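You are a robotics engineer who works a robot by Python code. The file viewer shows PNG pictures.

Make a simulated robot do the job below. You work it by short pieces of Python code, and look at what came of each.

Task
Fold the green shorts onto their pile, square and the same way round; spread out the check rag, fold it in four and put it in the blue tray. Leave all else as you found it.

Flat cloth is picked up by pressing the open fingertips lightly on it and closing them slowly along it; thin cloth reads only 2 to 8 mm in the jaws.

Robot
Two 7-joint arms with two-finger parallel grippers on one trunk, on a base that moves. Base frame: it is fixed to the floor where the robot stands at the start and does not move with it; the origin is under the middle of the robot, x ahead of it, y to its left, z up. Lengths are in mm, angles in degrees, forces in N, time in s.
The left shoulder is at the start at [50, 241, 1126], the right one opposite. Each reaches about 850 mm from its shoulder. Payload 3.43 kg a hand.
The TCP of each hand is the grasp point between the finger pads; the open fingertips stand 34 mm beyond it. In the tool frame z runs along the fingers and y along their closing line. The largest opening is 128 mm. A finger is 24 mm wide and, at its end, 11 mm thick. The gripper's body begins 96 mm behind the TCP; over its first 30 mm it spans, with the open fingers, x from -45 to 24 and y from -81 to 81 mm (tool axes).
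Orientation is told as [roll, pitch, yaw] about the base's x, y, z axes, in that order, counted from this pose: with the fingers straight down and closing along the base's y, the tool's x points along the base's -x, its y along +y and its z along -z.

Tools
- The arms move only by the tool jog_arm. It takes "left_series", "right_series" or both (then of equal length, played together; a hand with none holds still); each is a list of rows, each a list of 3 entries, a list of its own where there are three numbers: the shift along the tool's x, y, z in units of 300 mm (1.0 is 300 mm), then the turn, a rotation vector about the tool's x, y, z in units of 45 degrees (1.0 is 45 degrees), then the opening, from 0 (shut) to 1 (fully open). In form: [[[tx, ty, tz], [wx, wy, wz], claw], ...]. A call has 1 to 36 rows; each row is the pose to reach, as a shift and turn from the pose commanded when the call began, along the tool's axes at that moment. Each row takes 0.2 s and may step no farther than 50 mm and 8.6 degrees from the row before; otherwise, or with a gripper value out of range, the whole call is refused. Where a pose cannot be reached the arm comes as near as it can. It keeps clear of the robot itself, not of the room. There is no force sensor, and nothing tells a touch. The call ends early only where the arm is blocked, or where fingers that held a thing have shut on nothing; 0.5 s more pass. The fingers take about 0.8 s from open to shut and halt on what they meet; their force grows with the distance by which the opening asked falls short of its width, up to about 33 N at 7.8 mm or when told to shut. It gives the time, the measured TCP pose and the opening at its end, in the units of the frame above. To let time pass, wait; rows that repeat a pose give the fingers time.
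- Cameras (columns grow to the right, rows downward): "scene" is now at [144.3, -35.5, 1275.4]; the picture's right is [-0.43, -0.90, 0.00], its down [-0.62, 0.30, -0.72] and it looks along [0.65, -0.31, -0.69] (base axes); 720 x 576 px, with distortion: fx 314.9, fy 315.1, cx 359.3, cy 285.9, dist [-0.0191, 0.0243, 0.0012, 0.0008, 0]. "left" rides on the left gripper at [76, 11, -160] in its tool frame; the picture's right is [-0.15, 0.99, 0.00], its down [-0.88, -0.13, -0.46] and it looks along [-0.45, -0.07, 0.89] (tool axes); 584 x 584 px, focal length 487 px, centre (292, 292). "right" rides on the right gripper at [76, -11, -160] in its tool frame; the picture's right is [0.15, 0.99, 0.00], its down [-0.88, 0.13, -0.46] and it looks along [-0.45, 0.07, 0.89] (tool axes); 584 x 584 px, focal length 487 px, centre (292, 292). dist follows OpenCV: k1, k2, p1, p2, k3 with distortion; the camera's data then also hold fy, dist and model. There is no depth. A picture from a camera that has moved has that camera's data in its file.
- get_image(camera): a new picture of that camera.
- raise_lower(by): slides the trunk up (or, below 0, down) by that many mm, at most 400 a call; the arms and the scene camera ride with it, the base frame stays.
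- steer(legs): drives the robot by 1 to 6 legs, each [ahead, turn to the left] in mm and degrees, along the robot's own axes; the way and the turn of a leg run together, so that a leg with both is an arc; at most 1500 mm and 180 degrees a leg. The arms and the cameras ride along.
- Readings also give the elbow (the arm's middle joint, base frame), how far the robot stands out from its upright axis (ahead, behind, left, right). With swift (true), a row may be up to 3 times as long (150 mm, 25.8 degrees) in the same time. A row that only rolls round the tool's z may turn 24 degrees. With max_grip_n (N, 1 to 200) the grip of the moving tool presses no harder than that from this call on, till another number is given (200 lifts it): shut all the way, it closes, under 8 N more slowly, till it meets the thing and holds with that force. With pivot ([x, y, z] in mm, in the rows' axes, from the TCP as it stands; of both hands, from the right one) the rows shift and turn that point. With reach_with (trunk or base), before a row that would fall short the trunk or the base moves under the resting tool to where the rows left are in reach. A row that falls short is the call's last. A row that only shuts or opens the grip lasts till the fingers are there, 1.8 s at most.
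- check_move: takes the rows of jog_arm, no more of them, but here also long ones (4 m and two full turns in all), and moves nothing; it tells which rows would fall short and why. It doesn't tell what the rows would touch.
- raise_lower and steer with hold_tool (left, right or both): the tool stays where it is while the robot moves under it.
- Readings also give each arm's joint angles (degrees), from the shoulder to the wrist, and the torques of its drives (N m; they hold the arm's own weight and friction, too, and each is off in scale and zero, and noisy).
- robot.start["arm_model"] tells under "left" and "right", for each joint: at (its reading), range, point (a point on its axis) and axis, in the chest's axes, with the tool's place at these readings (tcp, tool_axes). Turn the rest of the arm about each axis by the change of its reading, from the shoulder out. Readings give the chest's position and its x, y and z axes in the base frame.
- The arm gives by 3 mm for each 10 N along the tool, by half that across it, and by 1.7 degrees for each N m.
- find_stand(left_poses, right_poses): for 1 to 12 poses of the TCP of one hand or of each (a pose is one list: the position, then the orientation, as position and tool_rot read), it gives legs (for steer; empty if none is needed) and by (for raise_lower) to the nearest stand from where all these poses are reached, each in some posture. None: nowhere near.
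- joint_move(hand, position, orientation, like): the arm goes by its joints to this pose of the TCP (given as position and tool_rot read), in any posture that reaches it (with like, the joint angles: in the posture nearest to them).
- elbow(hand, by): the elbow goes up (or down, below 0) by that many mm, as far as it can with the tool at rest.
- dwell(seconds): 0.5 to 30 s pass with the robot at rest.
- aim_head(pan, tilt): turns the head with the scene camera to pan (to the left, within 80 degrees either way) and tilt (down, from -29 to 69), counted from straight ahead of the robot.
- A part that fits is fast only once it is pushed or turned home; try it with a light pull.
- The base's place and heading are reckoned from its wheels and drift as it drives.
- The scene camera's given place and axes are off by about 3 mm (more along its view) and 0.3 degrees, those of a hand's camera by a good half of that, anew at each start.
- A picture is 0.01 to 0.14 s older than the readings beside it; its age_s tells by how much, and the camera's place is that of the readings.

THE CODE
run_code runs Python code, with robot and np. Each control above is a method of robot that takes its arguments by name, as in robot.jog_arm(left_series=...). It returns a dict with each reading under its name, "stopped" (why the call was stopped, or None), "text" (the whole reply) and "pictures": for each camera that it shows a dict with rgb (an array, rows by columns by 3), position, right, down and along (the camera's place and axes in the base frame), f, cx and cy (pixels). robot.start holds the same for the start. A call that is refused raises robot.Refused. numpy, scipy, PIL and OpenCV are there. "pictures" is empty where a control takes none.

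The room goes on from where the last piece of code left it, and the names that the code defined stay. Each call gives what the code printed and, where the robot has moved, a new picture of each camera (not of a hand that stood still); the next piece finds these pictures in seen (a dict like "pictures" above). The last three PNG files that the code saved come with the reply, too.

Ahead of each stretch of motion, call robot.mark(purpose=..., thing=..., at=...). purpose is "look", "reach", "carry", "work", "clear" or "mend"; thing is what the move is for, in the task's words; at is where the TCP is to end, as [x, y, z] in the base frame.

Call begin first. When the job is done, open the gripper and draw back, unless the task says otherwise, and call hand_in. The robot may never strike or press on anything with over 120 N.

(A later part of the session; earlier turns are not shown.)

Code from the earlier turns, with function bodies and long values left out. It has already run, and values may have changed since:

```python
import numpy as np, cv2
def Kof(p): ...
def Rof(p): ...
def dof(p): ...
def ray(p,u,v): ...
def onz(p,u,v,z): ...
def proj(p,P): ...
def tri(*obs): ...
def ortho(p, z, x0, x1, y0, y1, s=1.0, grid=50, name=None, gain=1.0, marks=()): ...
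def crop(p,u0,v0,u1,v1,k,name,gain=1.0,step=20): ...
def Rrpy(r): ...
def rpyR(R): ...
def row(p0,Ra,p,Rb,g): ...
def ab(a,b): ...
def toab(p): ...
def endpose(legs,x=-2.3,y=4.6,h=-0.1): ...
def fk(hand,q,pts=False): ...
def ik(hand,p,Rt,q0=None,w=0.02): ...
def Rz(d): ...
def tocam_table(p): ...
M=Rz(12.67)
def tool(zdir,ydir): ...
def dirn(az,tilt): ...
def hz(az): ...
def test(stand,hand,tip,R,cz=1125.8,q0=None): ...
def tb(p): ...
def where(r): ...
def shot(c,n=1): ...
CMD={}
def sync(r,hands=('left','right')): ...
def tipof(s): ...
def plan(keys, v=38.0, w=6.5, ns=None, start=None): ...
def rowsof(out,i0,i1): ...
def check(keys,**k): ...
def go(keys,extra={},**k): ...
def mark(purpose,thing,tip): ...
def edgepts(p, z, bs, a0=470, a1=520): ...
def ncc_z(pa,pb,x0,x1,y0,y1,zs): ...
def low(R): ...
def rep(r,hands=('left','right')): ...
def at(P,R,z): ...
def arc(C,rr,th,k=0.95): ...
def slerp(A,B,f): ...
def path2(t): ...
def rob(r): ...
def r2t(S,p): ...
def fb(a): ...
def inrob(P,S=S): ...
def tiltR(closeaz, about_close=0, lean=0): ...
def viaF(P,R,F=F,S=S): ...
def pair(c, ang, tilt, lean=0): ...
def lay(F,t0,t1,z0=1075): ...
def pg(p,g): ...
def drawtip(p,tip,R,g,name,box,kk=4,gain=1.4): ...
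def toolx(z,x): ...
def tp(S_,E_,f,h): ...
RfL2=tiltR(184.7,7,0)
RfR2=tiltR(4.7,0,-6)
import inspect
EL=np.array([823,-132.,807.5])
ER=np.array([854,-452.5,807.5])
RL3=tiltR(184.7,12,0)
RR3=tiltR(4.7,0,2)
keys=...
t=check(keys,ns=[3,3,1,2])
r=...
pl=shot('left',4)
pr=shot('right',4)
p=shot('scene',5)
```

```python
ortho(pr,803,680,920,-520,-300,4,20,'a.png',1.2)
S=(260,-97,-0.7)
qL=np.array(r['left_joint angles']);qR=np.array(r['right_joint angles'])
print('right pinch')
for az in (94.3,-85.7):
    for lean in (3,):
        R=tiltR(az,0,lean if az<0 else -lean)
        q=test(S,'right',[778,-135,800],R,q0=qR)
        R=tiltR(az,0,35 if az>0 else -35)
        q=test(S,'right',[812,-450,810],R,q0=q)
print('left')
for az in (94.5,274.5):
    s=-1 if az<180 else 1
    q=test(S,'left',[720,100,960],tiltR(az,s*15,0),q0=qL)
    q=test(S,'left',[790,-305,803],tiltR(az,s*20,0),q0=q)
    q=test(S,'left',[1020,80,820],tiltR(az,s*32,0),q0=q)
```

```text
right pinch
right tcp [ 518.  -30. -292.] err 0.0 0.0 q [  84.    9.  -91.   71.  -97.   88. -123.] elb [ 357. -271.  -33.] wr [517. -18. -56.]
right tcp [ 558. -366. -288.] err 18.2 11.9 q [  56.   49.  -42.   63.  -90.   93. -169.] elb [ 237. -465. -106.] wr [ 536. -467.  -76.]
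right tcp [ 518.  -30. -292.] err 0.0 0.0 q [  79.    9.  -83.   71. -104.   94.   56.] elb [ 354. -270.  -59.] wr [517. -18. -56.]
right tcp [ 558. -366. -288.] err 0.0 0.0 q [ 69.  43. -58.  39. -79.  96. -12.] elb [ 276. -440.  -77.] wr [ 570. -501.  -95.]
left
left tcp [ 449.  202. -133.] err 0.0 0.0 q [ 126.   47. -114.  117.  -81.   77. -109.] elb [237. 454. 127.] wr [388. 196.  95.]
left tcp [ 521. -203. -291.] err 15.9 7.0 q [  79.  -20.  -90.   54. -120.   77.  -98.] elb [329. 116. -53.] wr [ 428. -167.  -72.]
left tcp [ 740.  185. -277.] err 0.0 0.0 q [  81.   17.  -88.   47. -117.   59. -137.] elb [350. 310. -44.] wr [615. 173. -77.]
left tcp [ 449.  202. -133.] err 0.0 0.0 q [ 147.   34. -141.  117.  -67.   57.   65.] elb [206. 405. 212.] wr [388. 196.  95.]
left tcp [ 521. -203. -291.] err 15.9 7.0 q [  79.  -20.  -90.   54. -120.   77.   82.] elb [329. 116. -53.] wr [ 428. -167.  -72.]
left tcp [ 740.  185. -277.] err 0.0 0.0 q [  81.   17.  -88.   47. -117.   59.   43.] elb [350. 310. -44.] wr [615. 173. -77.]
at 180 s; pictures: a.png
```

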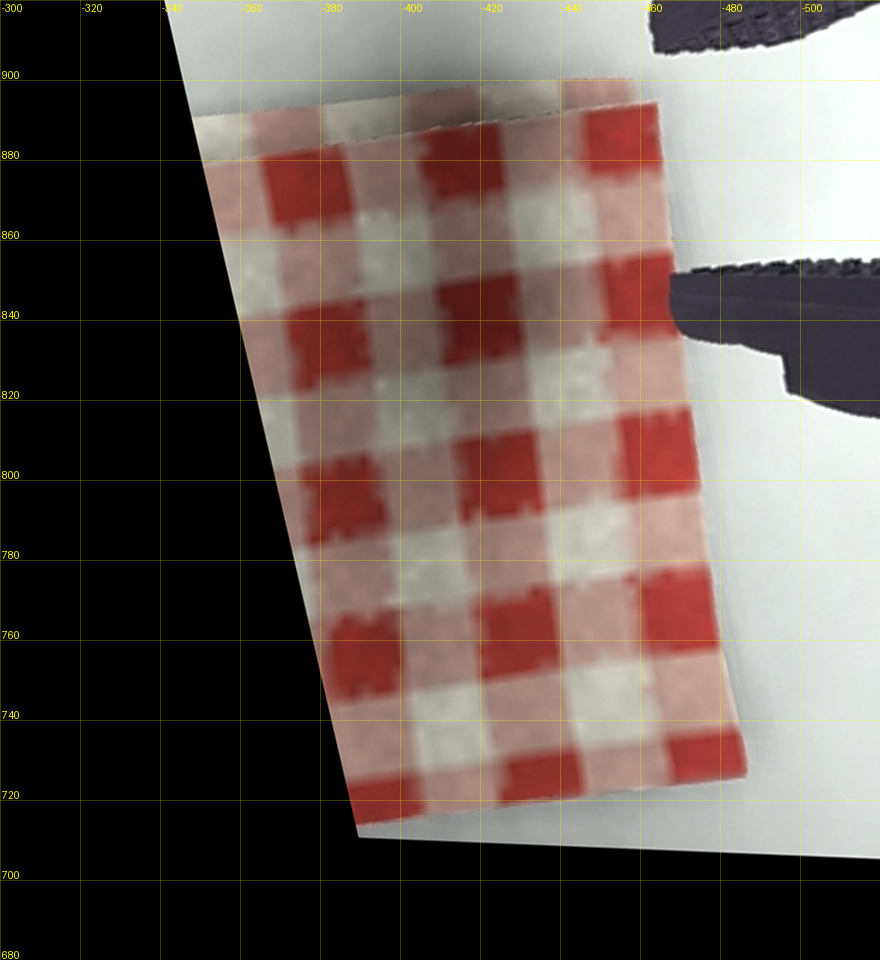

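```python
RL3=tiltR(184.7,11,0)
RP=tiltR(-85.7,0,3)     # right pinch: fingers point a little to -b, so the outer (+b) finger is lower
RLw=tiltR(274.5,15,0)
R0=CMD['right'][1]
k1={'left':[(at([818,-137],RL3,832),RL3,0),(at([820,-137],RL3,813),RL3,0),(at([834,-136],RL3,807),RL3,0),(at([847,-135],RL3,803.8),RL3,0),(at([848,-135],RL3,803.8),RL3,0)],
    }
t=check(k1,ns=[3,1,2,2,1]);print(t[:300])
k2={'left':[(at([842,-134],RL3,860),RL3,0),(np.array([790,-20,925.]),slerp(RL3,RLw,0.5),20),(np.array([740,90,950.]),RLw,45)],
    'right':[(np.array([855,-430,895.]),slerp(R0,RP,0.15),40),(np.array([815,-310,890.]),slerp(R0,RP,0.57),42),(np.array([778,-150,862.]),RP,42)]}
if 'every row' in t:
    mark('mend','check rag',k1['left'][-1][0])
    r=go(k1,ns=[3,1,2,2,1]);rep(r,('left',))
    t=check(k2,ns=[2,7,7]);print(t[:400])
    if 'every row' in t:
        mark('reach','check rag',k2['right'][-1][0])
        r=go(k2,ns=[2,7,7]);where(r)
    p=shot('scene',3);pr=shot('right',3)
    ortho(p,803,600,950,-560,-40,2.2,50,'a.png',1.3)
    ortho(pr,803,660,900,-280,-60,4,20,'b.png',1.1)
```

```text
9 rows: every row is in reach
every row is in reach
  left cmd low z 803.8 meas-cmd [0.1 0.7 0.5] w 0.0 tq [15.35, 0.79, 3.7, -2.44, 0.2, -0.19, -0.02]
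17 rows: every row is in reach
every row is in reach
robot a,b,heading [260. -97.] -0.7 stopped None chest z 1126.3
left tcp [731.   89.3 983.3] tip [738.7  89.7 950.2] z [ 0.22  0.01 -0.97] y [-0.96 -0.16 -0.22] w 45.1 q [ 132.   40. -125.  112.  -77.   68.   68.] tq [10.11, -1.52, 4.94, -3.23, -0.13, -0.04, -0.1]
right tcp [ 777.8 -147.9  896.1] tip [ 776.7 -150.   862.2] z [-0.03 -0.06 -1.  ] y [-0.99 -0.15  0.04] w 42.6 q [ 87.  12. -85.  73. -96.  96.  57.] tq [15.02, -0.02, 6.07, 0.71, 0.01, -0.07, -0.04]
at 186 s; pictures: scene, right, left, a.png, b.png
```

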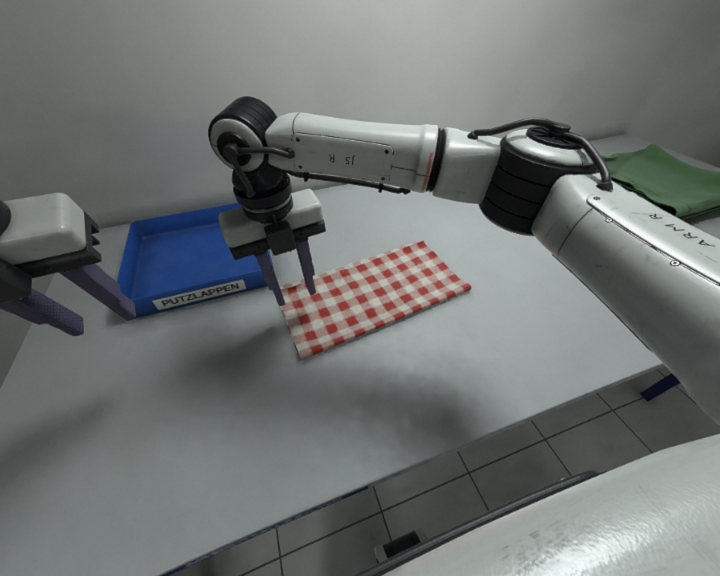

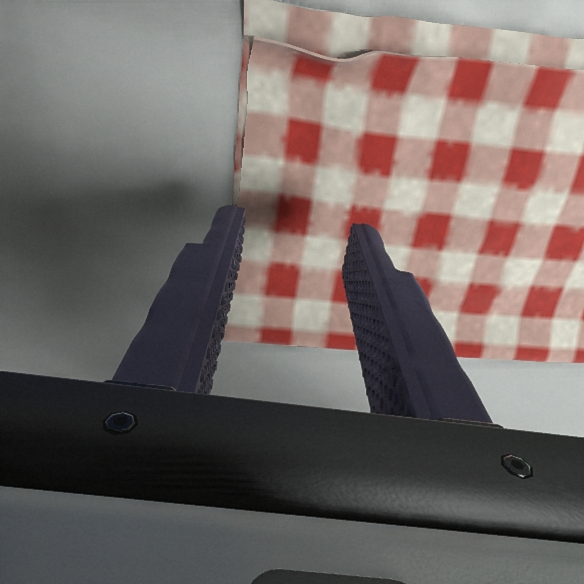

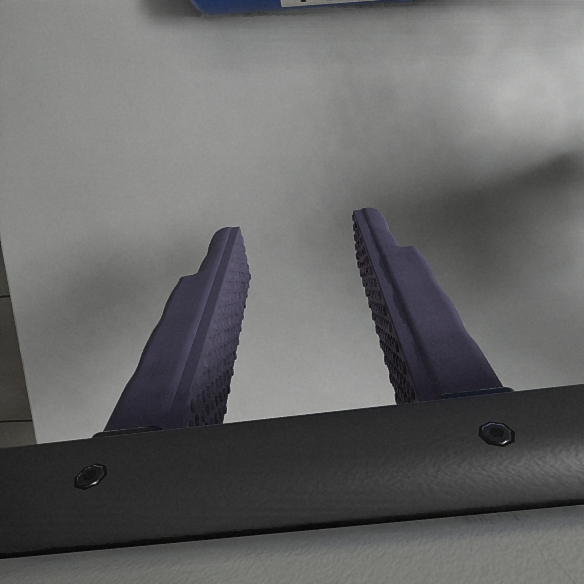

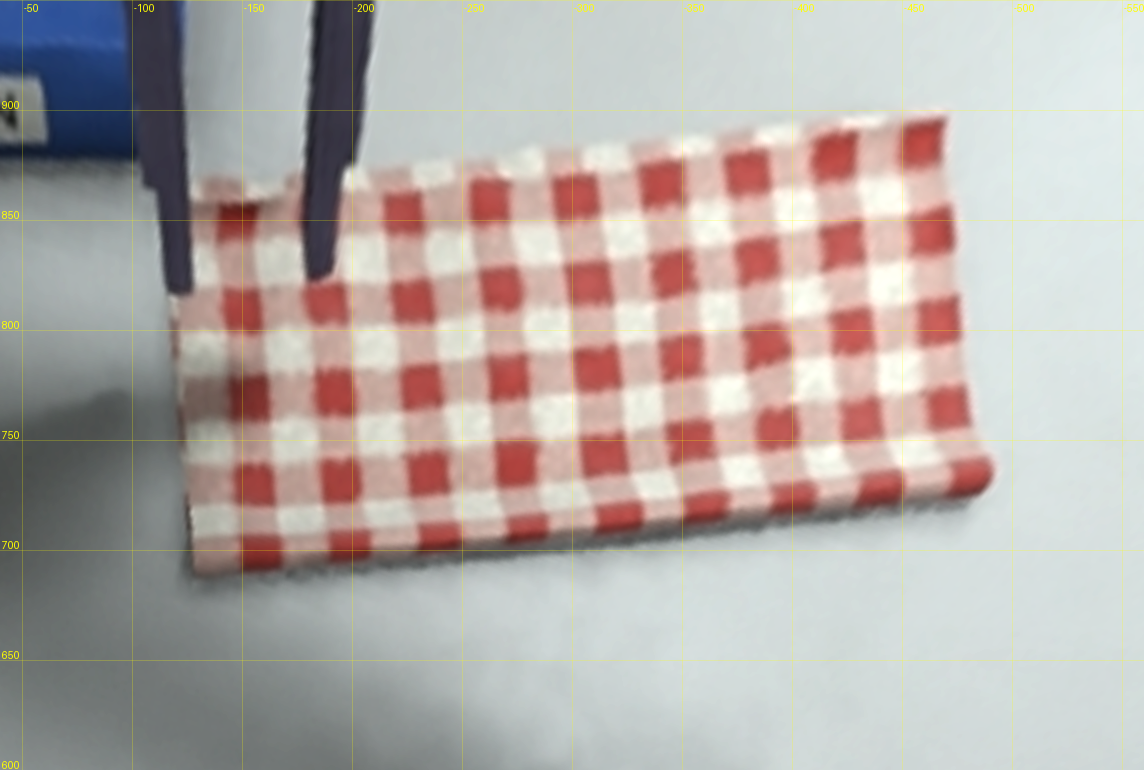

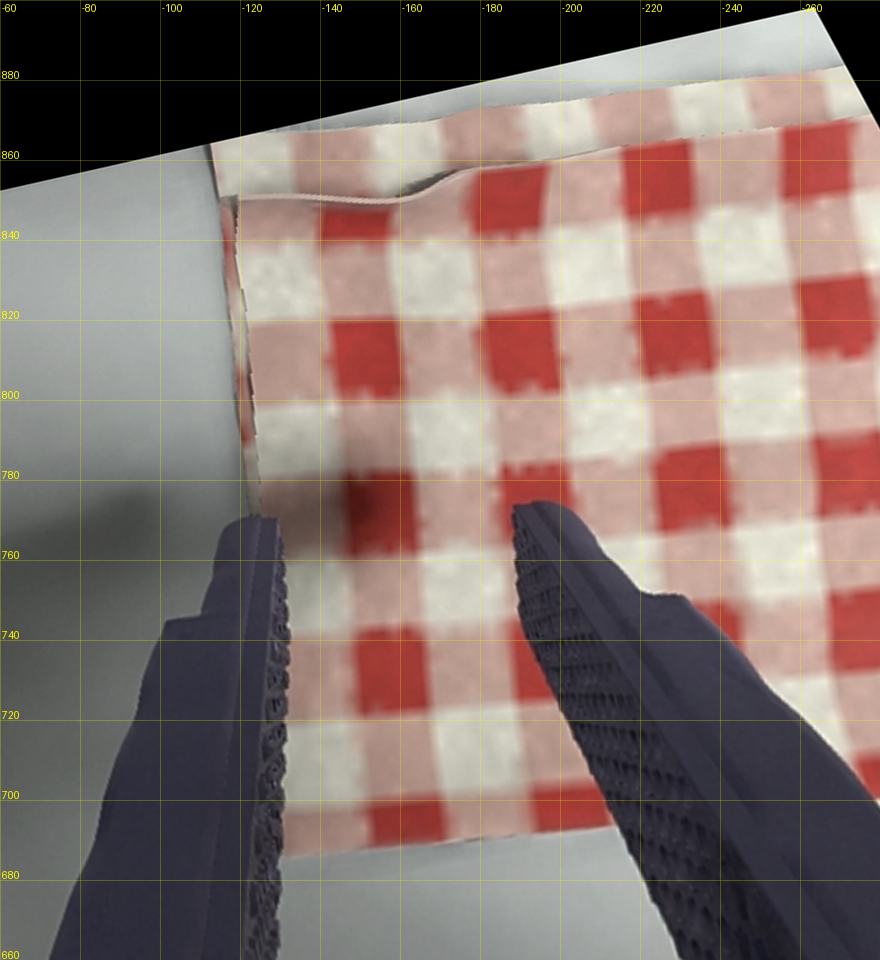

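```python
print(r['right_tool_rot'],r['left_tool_rot'],r['right_position'])
print(np.round(M@Rrpy(r['right_tool_rot']),3));print(np.round(CMD['right'][1],3))
print(np.round(M@Rrpy(r['left_tool_rot']),3));print(np.round(CMD['left'][1],3))
print(pr['position'],pr['right'],pr['down'],pr['along'])
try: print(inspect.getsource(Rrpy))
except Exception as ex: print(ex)
print(r['text'])
```

```text
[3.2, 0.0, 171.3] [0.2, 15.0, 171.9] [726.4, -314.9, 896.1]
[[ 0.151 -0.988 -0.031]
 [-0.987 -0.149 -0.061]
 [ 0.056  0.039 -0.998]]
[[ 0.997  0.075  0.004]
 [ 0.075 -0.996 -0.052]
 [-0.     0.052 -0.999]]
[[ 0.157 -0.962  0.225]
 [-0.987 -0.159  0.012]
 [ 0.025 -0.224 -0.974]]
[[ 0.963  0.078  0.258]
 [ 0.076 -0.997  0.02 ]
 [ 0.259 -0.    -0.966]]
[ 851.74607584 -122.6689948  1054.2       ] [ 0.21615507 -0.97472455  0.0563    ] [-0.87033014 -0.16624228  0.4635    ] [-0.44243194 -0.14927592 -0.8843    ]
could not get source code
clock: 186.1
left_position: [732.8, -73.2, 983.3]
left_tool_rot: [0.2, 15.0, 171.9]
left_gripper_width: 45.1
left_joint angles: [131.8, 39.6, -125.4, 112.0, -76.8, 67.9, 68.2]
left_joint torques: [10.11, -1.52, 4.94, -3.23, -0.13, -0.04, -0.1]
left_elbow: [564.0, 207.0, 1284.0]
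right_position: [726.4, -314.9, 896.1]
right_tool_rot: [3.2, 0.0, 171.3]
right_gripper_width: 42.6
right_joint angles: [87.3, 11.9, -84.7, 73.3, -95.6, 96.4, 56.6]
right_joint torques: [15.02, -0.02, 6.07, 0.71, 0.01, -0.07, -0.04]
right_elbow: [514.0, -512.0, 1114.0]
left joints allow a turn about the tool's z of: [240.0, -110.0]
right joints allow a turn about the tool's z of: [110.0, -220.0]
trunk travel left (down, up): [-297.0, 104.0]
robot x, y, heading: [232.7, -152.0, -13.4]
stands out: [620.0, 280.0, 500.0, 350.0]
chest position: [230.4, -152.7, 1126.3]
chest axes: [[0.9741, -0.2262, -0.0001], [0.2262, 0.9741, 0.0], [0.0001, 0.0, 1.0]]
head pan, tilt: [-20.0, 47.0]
at 186 s; pictures: none, as the robot has not moved
```

```python
R0=np.diag([-1.,1,-1])
where(r)
import types
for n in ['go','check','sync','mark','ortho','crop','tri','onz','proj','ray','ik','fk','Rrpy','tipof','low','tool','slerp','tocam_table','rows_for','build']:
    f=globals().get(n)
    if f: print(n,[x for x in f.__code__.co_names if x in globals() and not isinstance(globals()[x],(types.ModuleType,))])
crop(pr,200,0,440,240,4,'a.png',1.2,20)
crop(p,265,265,335,365,10,'b.png',1.3,10)
```

```text
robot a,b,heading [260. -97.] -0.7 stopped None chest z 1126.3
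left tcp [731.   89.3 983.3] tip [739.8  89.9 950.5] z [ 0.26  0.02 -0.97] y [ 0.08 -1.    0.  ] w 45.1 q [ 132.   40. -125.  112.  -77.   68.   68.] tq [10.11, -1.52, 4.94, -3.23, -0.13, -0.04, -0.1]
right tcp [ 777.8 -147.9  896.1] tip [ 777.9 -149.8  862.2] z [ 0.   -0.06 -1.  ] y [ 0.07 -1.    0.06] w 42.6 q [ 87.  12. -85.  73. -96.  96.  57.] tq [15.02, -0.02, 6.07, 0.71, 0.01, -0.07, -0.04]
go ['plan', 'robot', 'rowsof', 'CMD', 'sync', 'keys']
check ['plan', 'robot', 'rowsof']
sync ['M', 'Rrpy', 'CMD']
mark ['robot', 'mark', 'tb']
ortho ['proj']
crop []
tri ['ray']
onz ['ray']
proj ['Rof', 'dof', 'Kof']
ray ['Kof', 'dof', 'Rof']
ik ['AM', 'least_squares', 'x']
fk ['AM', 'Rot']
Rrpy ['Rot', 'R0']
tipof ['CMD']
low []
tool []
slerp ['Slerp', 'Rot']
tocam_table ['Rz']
at 186 s; pictures: a.png, b.png
```

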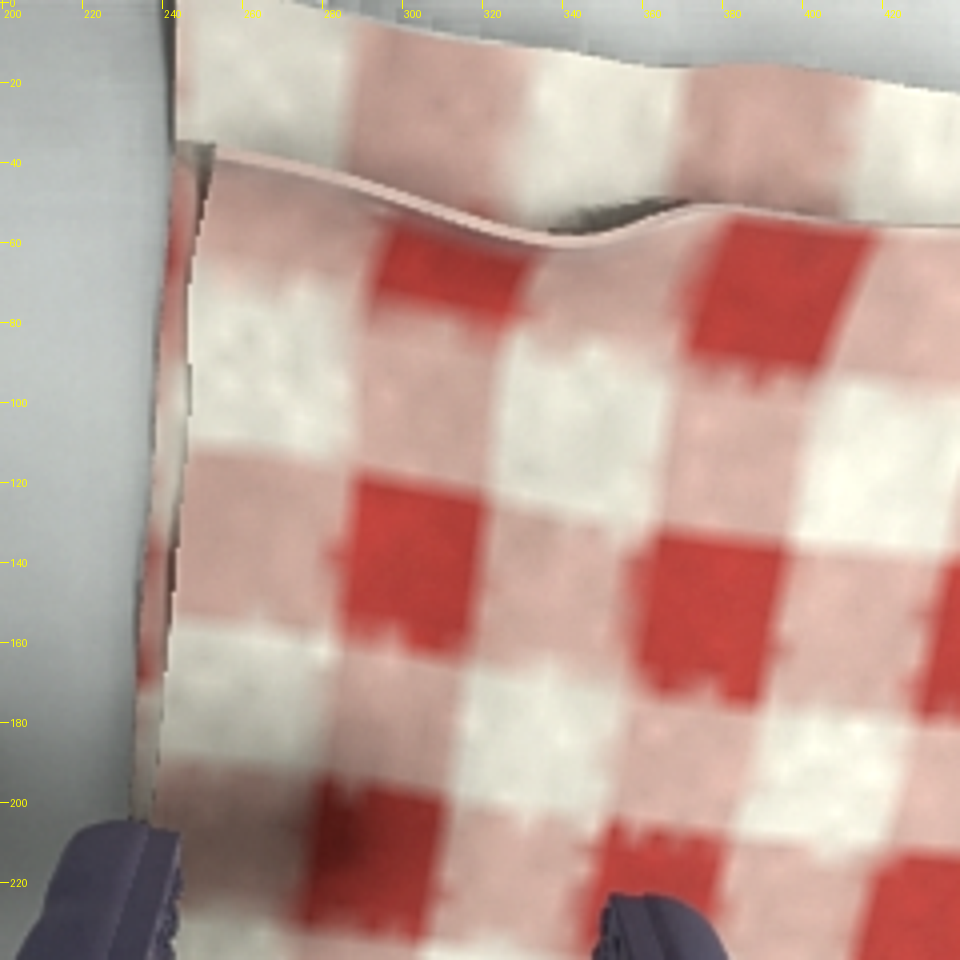

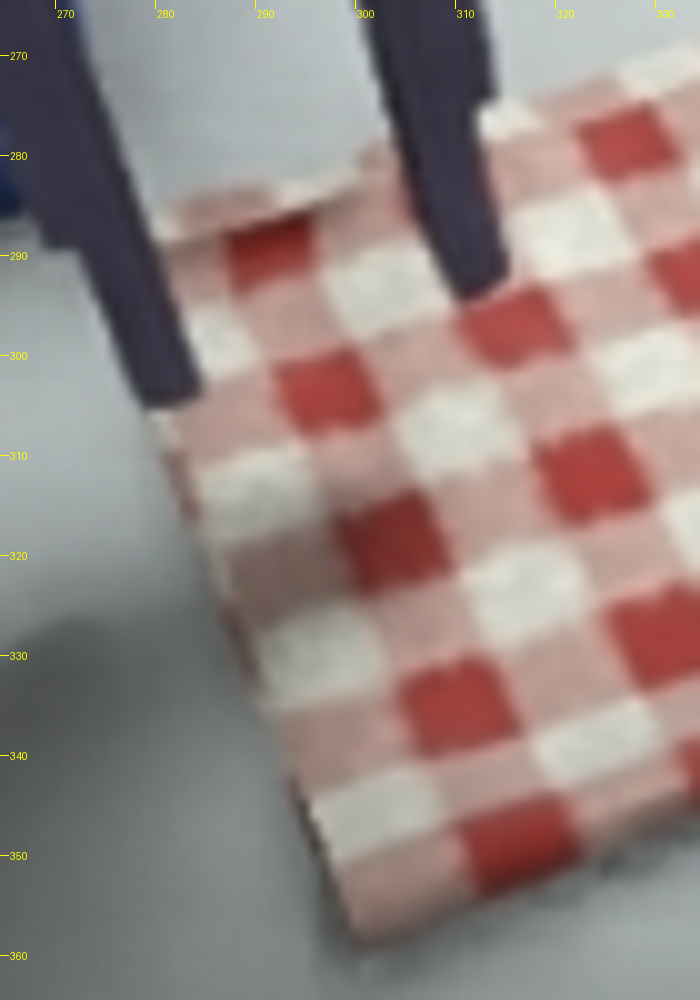

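```python
yv=hz(-85.7)
P2=np.array([779.5,-137.5,800.7])
kk={'right':[(P2+[0,0,14],RP,42),(P2,RP,42)]}
mark('reach','check rag',P2)
r=go(kk,ns=[2,3]);rep(r,('right',))
pr=shot('right',2)
ortho(pr,802,700,860,-220,-80,6,20,'a.png',1.3)
```

```text
right cmd low z 800.7 meas-cmd [0.  0.2 1. ] w 42.6 tq [13.74, -0.35, 5.44, 1.02, -0.02, -0.21, -0.01]
at 187 s; pictures: scene, right, a.png
```

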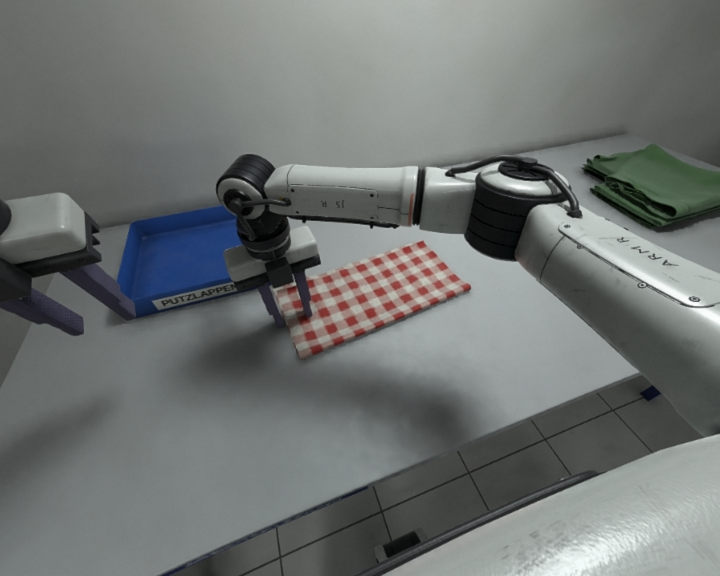

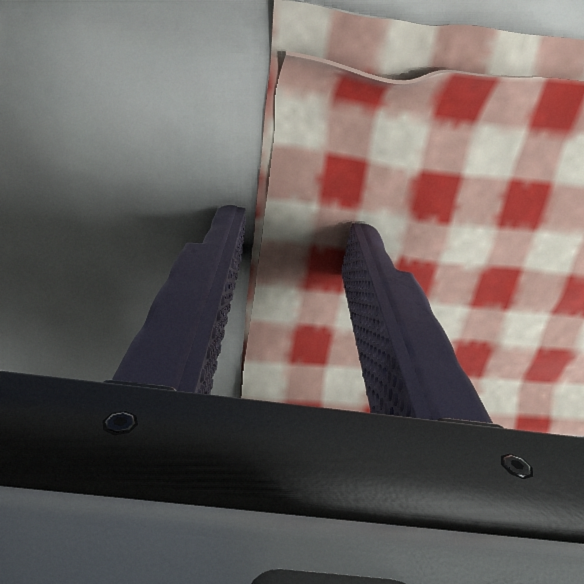

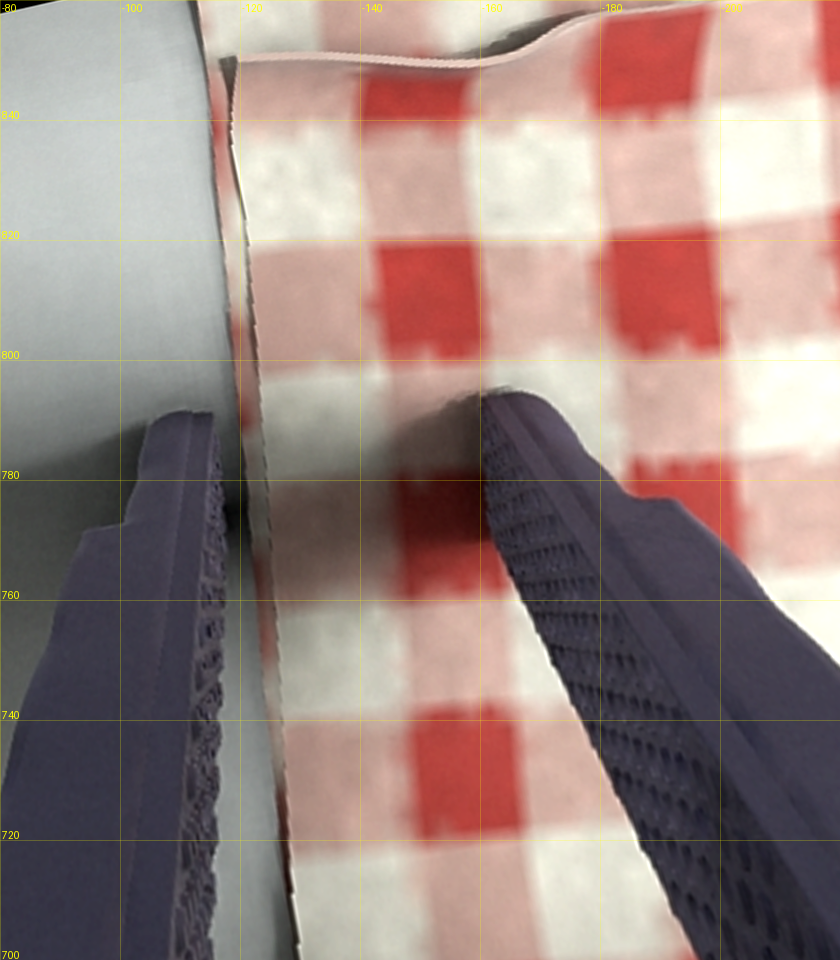

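```python
mark('work','check rag',P2+yv*16)
Pc=P2+yv*15+[0,0,-1.6]
kk={'right':[(P2+yv*2+[0,0,-0.9],RP,38),(Pc,RP,0),(Pc,RP,0)]}
r=go(kk,ns=[1,9,2]);rep(r,('right',));print(r['stopped'])
pr=shot('right',2);p=shot('scene',3)
crop(pr,150,50,450,400,3,'a.png',1.3,20)
crop(p,255,265,345,375,9,'b.png',1.4,10)
```

```text
right cmd low z 799.1 meas-cmd [-0.   0.7  2.4] w 10.6 tq [13.34, 0.35, 4.44, 0.31, -0.15, 0.24, -0.01]
None
at 190 s; pictures: scene, right, a.png, b.png
```

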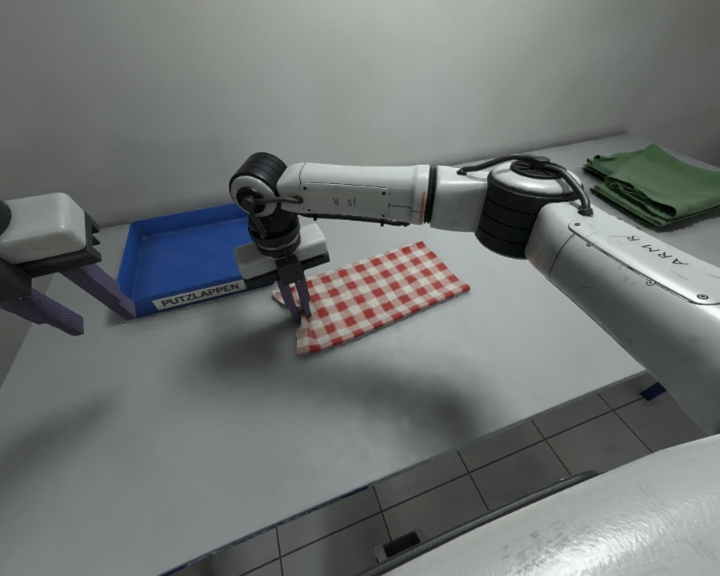

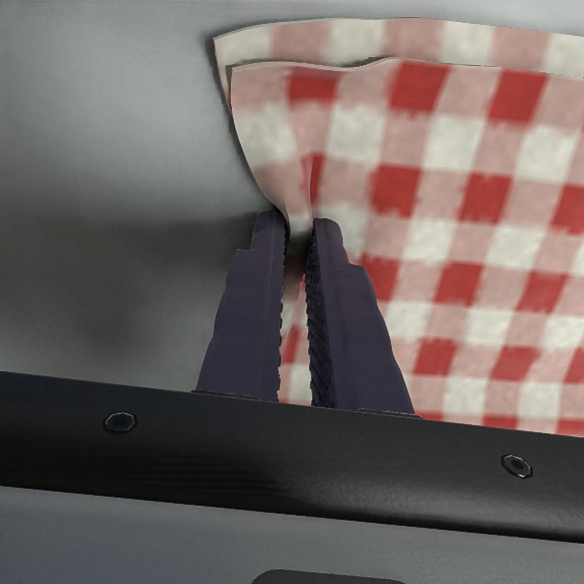

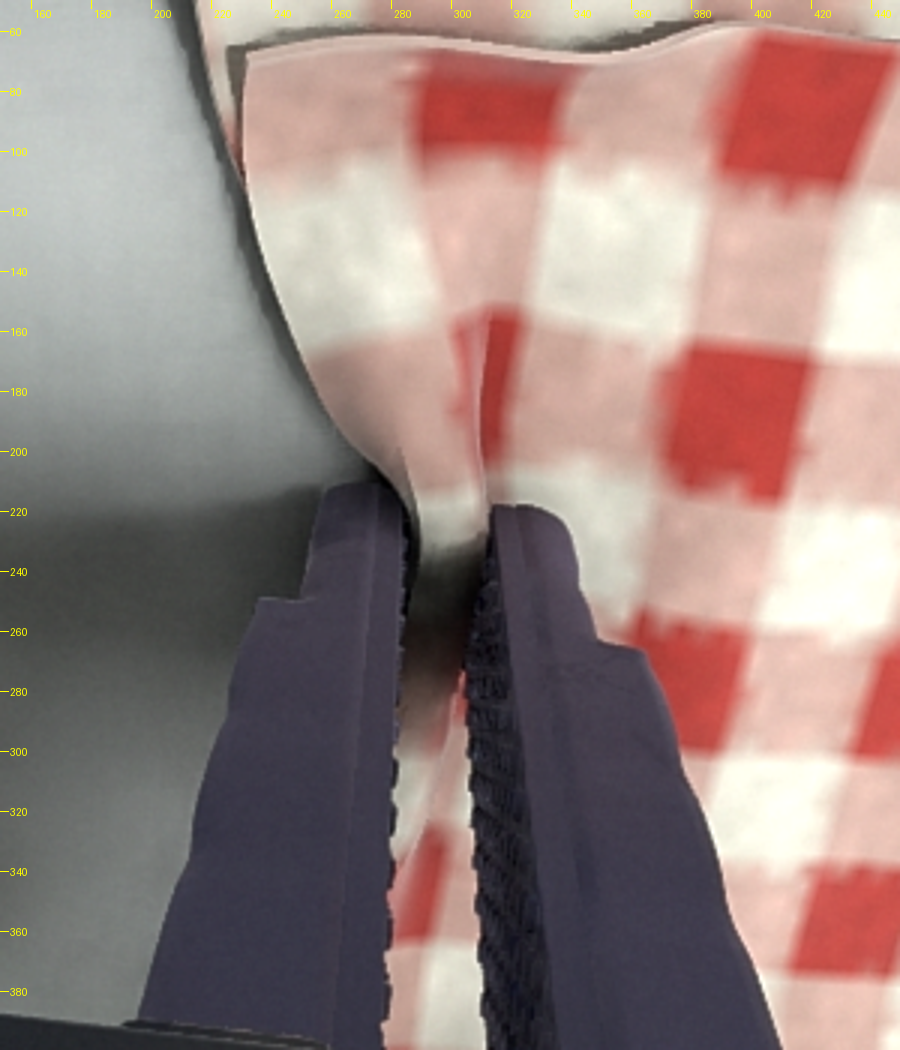

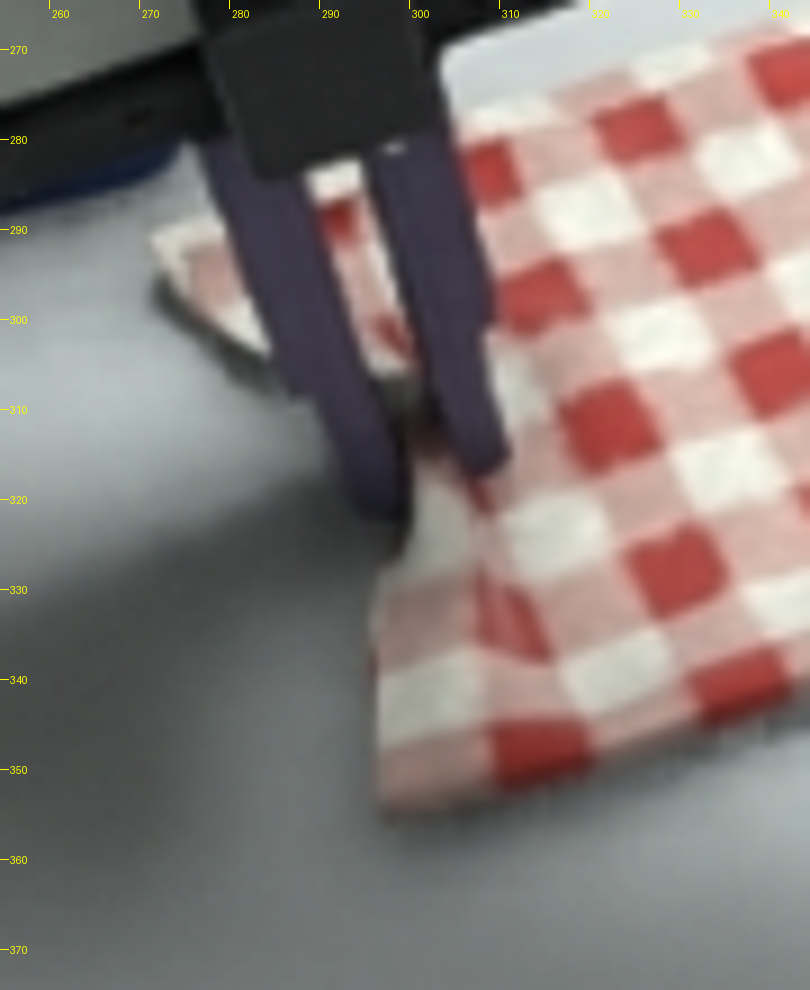

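```python
S2=np.array([780.6,-152.5,800.]);E2=np.array([811.5,-426,815.])
RE=tiltR(-84.7,0,-32)
fh=[(0.03,26,0),(0.15,72,0.03),(0.32,104,0.15),(0.5,116,0.38),(0.7,103,0.68),(0.86,68,0.92)]
kk={'right':[(tp(S2,E2,f,h),slerp(RP,RE,g),0) for f,h,g in fh]}
t=check(kk,ns=[2,2,2,2,2,2]);print(t[:300])
if 'every row' in t:
    mark('work','check rag',E2)
    r=go(kk,ns=[2,2,2,2,2,2]);where(r)
    pr=shot('right',2);p=shot('scene',3)
    ortho(p,806,640,960,-560,-200,3,50,'a.png',1.3)
    crop(p,310,180,500,360,5,'b.png',1.3,20)
```

```text
12 rows: every row is in reach
every row is in reach
robot a,b,heading [260. -97.] -0.7 stopped None chest z 1126.2
left tcp [731.2  89.3 983.5] tip [740.   89.8 950.6] z [ 0.26  0.02 -0.97] y [ 0.08 -1.    0.  ] w 45.1 q [ 132.   40. -125.  112.  -77.   68.   68.] tq [10.06, -2.21, 5.37, -2.95, -0.31, -0.08, 0.03]
right tcp [ 809.1 -404.   899.8] tip [ 807.7 -387.4  870.1] z [-0.04  0.49 -0.87] y [ 0.08 -0.87 -0.49] w 2.9 q [ 76.  48. -69.  62. -74.  92.   8.] tq [14.51, 2.35, 5.6, 1.42, 0.57, -0.24, 0.03]
at 193 s; pictures: scene, right, a.png, b.png
```

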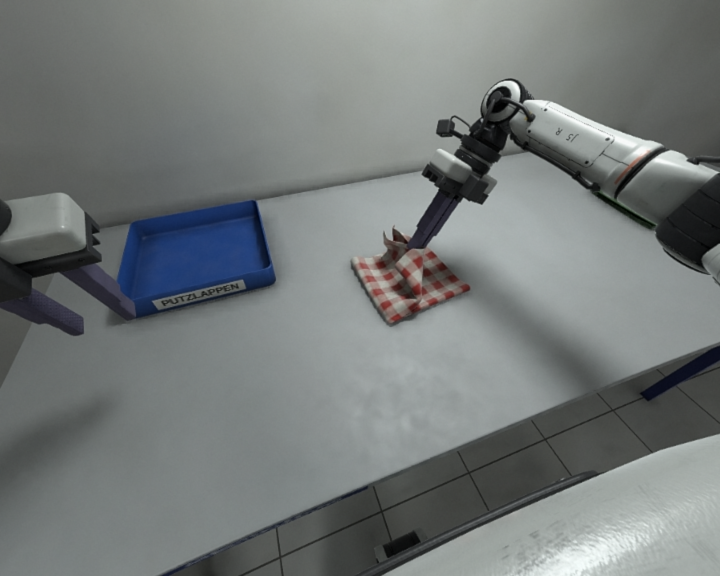

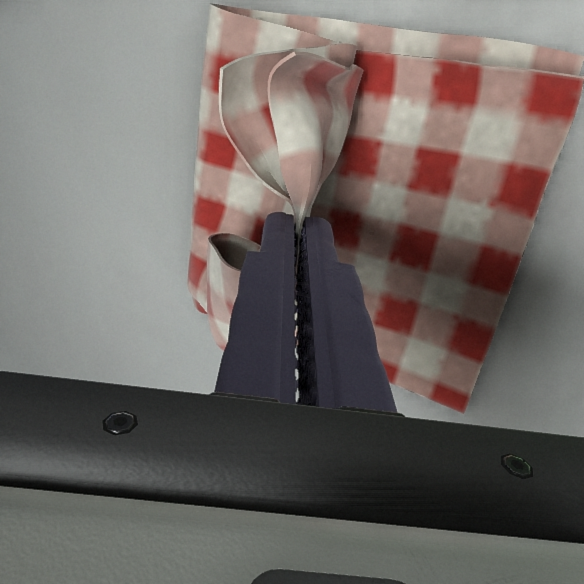

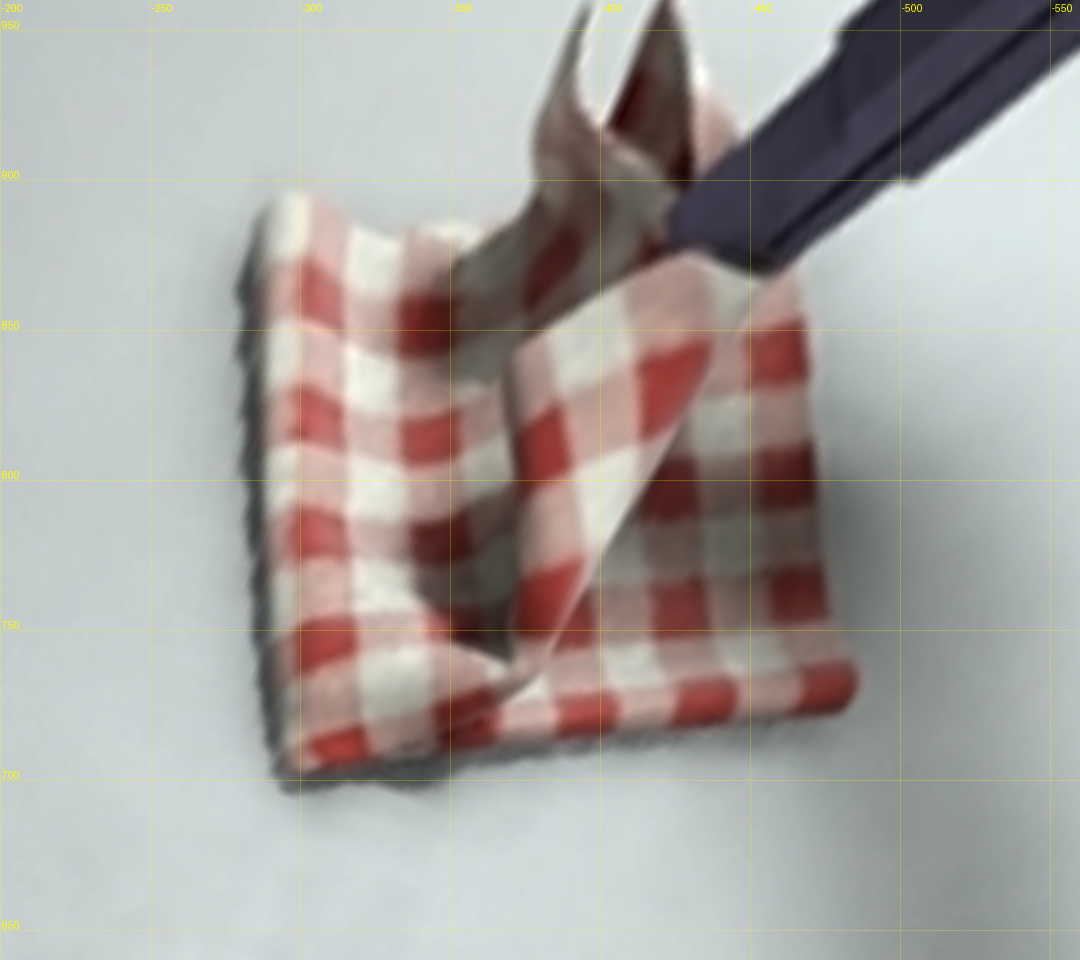

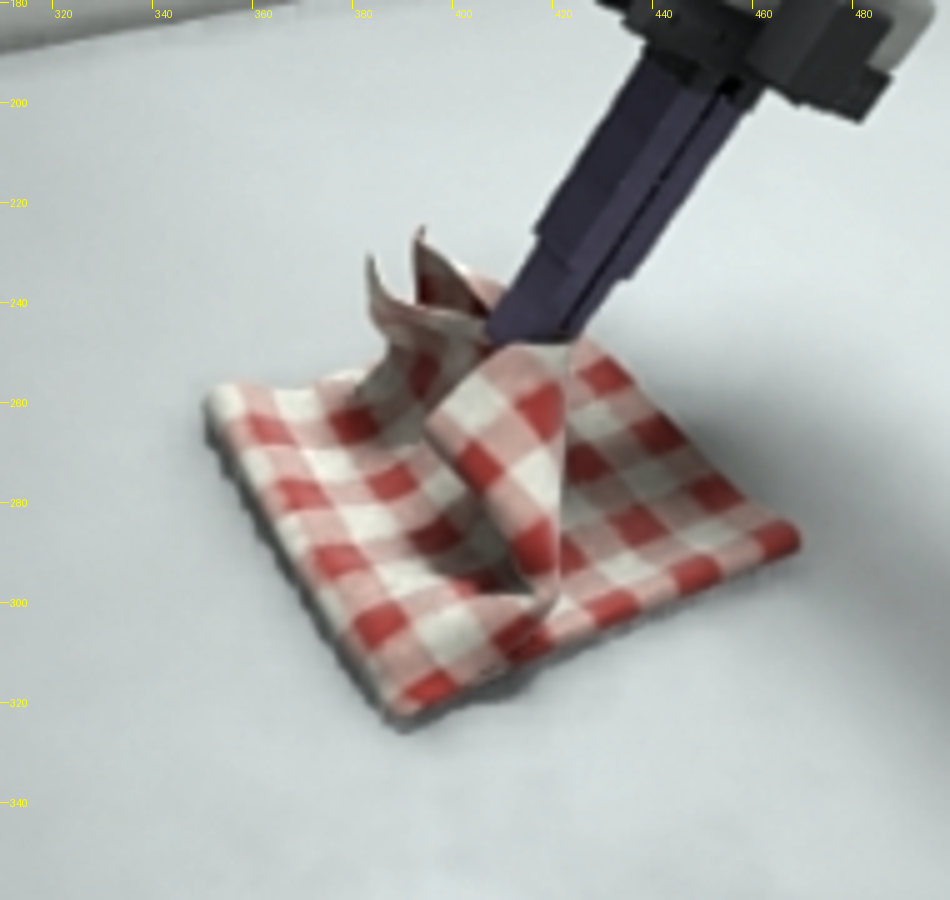

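```python
pr=shot('right',5);p=shot('scene',8)
crop(p,340,210,480,335,8,'a.png',1.5,10)
crop(pr,170,0,410,240,4,'b.png',1.4,20)
crop(pr,170,190,370,410,4,'c.png',1.6,20)
print(pr['position'],p['position'])
```

```text
[ 889.82552792 -464.84907214 1044.6       ] [ 402.80630696 -126.73641574 1271.1       ]
at 194 s; pictures: a.png, b.png, c.png
```

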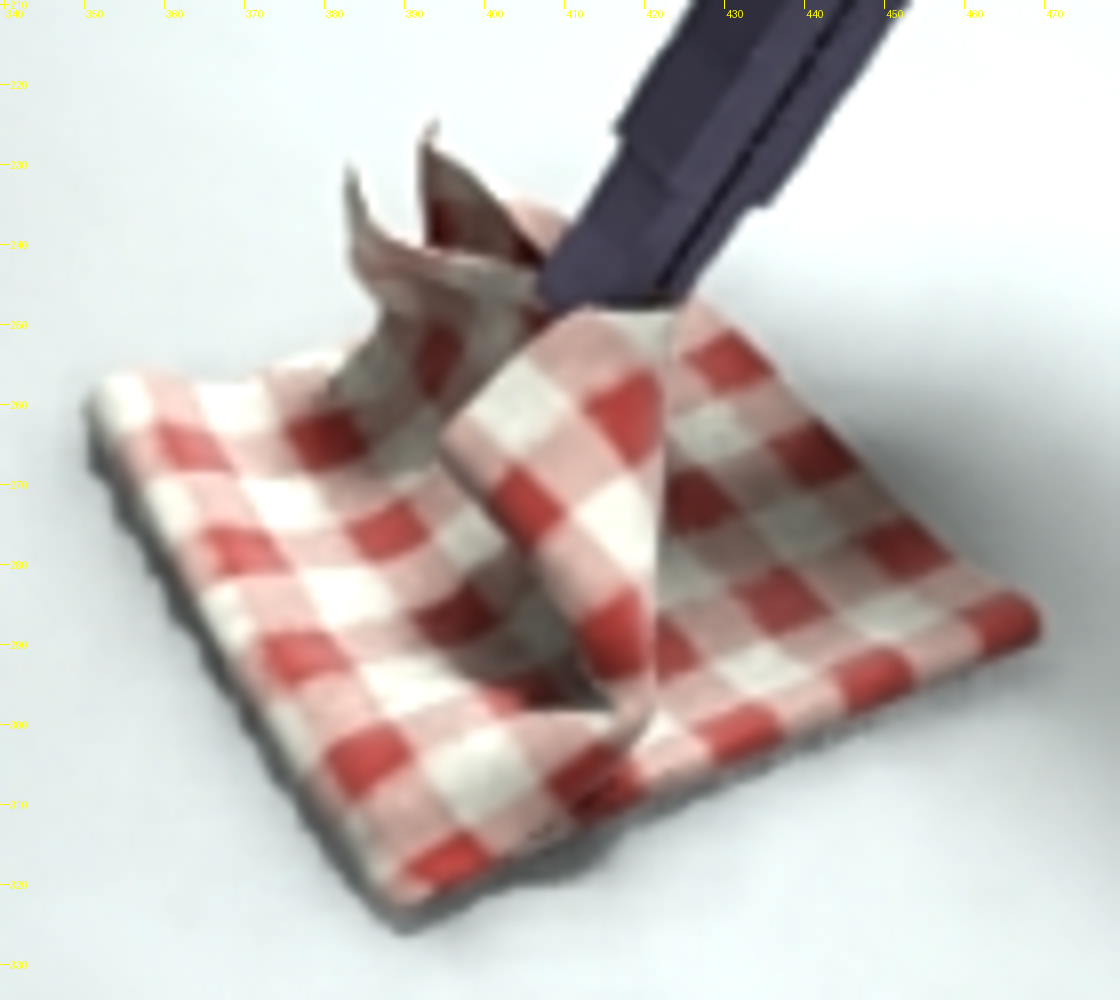

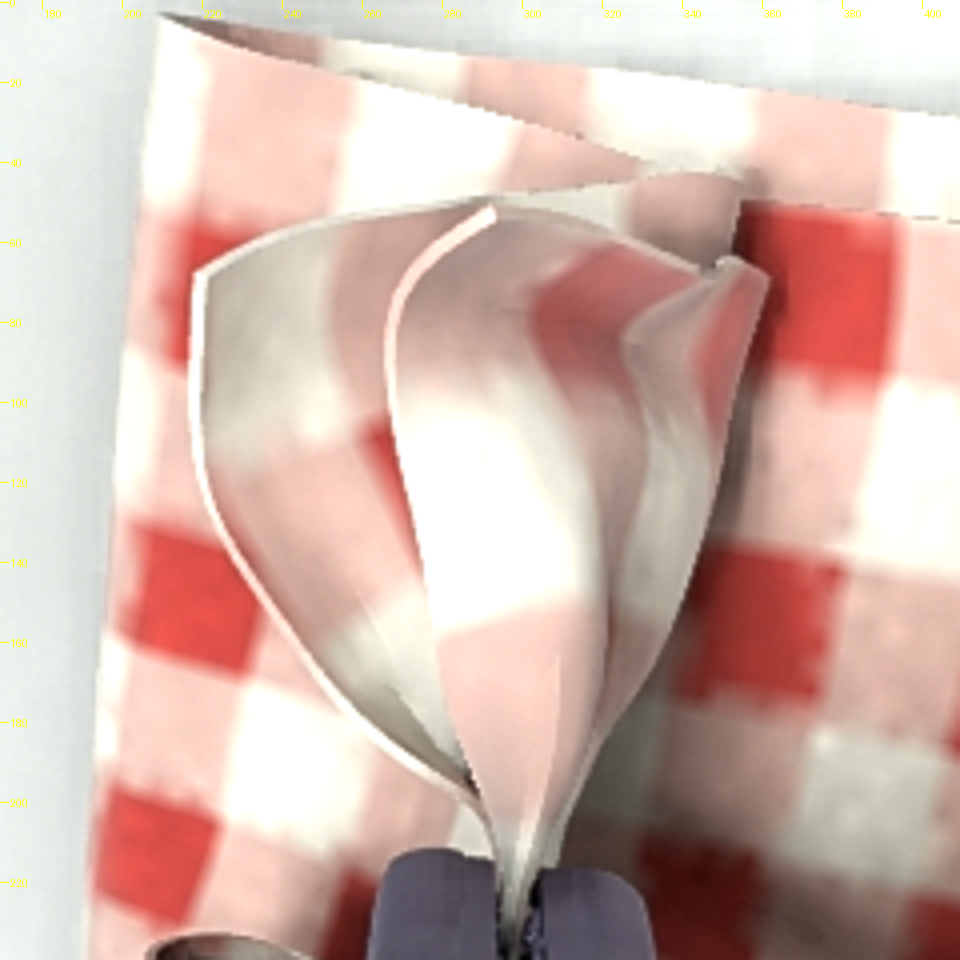

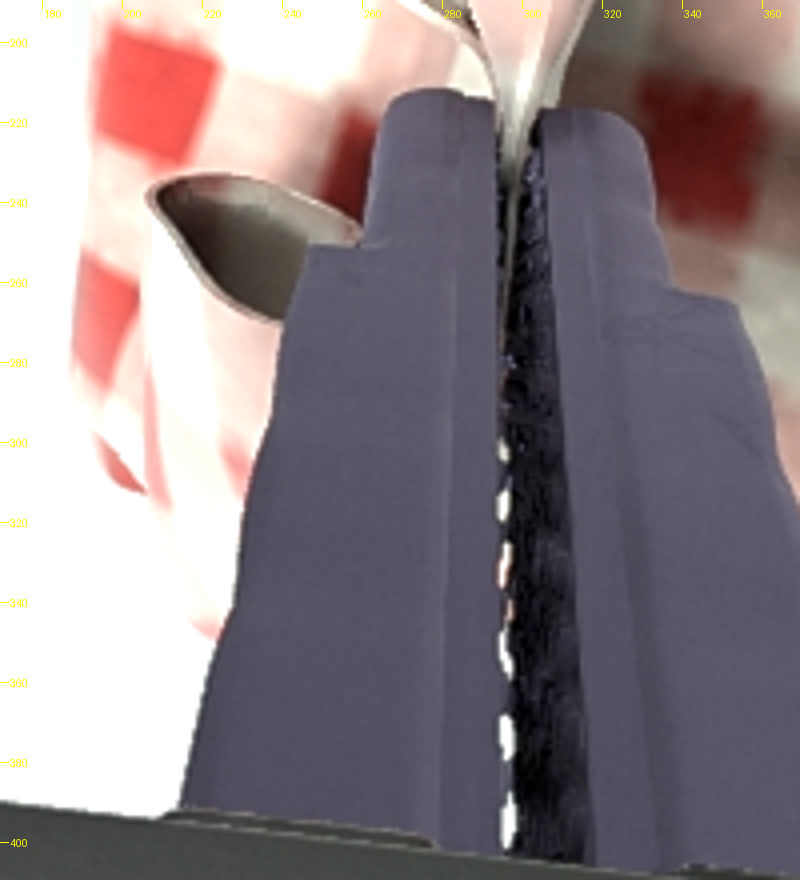

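```python
print('near corner',tri((pr,207,238),(p,394.5,264)))
print('kink',tri((pr,224,349),(p,419,302)))
print('far outer',tri((pr,219,69),(p,383.3,230)))
print('far inner',tri((pr,293,52),(p,393.5,225)))
print('fold far',tri((pr,210,4),(p,352,256.5)))
print('fold near',tri((pr,200,310),(p,391,321)))
print('right near',tri((pr,465,411),(p,469,288)))
print('tip',tipof('right'),proj(p,np.array([tipof('right')])))
ortho(pr,804,680,920,-520,-260,4,20,'a.png',1.2)
```

```text
near corner (array([ 788.51766007, -341.0031904 ,  863.4951819 ]), [0.2730106290088378, 0.2730106290087114])
kink (array([ 708.43965292, -350.78081138,  838.10232723]), [3.7562054409286962, 3.756205440928669])
far outer (array([ 866.63047497, -350.13635097,  885.59656726]), [0.6001253812424135, 0.6001253812424713])
far inner (array([ 878.47469068, -377.72185307,  883.00806948]), [1.1497976667149559, 1.1497976667151295])
fold far (array([ 885.0494926 , -289.34257214,  817.71400383]), [0.01489717950676117, 0.014897179506845114])
fold near (array([ 704.4558191 , -303.18100252,  806.50522202]), [2.429208838664859, 2.4292088386648376])
right near (array([ 727.70478782, -483.79668172,  804.29283903]), [0.25252286759623843, 0.2525228675963289])
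tip [ 807.174 -387.71   870.   ] [[412.40370634 249.65206376]]
at 194 s; pictures: a.png
```

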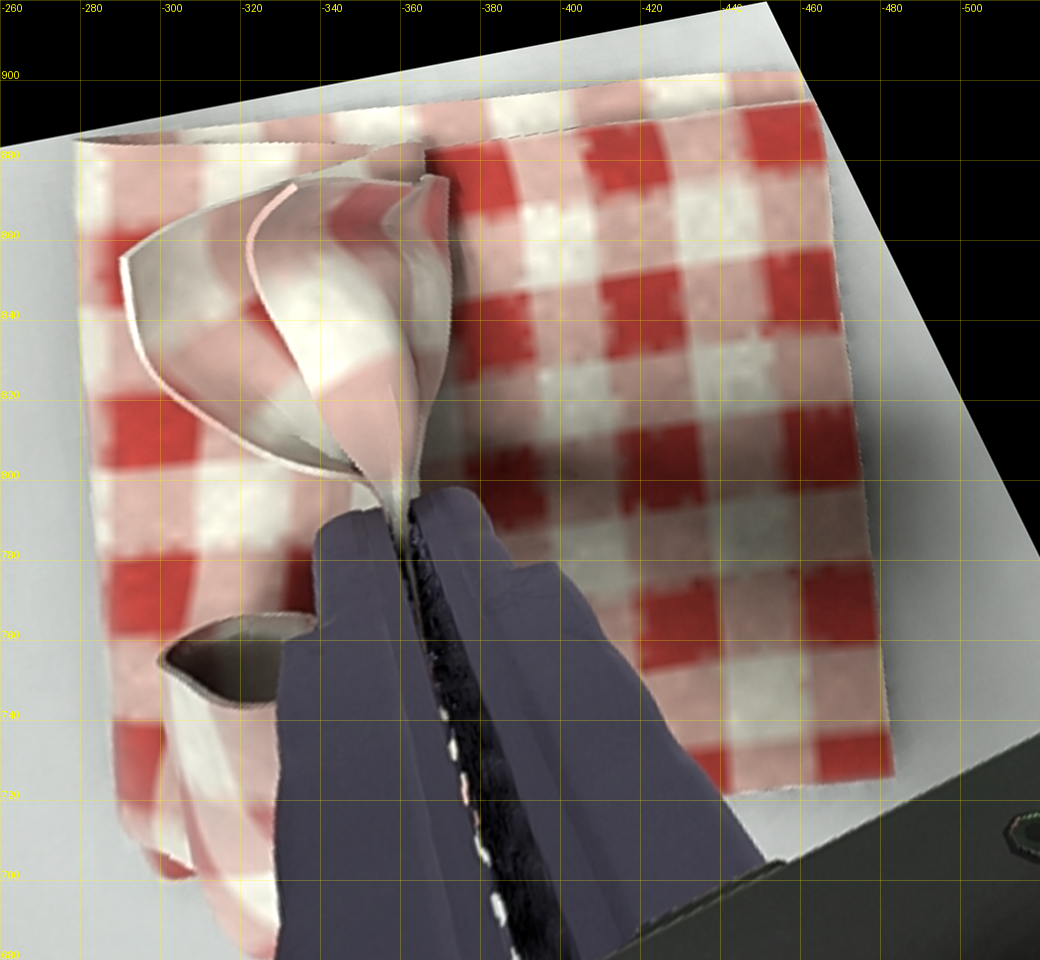

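```python
RE=tiltR(-84.7,3,-41)
E2=np.array([811.5,-429,820.])
Rn=CMD['right'][1]
kk={'right':[(np.array([810,-416,850.]),slerp(Rn,RE,0.6),0),(E2,RE,0)]}
t=check(kk,ns=[2,3]);print(t[:400])
if 'every row' in t:
    r=go(kk,ns=[2,3]);where(r);rep(r,('right',))
    pr=shot('right',3);p=shot('scene',5)
    ortho(p,810,640,960,-560,-200,3,50,'a.png',1.3)
    crop(p,340,210,480,335,8,'b.png',1.5,10)
```

```text
5 rows: every row is in reach
every row is in reach
robot a,b,heading [260. -97.] -0.7 stopped None chest z 1126.2
left tcp [731.2  89.4 983.5] tip [739.9  89.9 950.6] z [ 0.26  0.02 -0.97] y [ 0.08 -1.    0.  ] w 45.1 q [ 132.   40. -125.  112.  -77.   68.   68.] tq [9.92, -1.88, 5.39, -3.05, -0.27, -0.1, -0.03]
right tcp [ 811.9 -450.9  846. ] tip [ 811.1 -428.6  820.4] z [-0.02  0.66 -0.75] y [ 0.1  -0.75 -0.66] w 2.9 q [ 69.  46. -65.  42. -66.  93. -14.] tq [14.53, 3.37, 4.27, 1.36, 0.77, -0.02, -0.05]
  right cmd low z 819.4 meas-cmd [-0.4  0.4  0.4] w 2.9 tq [14.53, 3.37, 4.27, 1.36, 0.77, -0.02, -0.05]
at 195 s; pictures: scene, right, a.png, b.png
```

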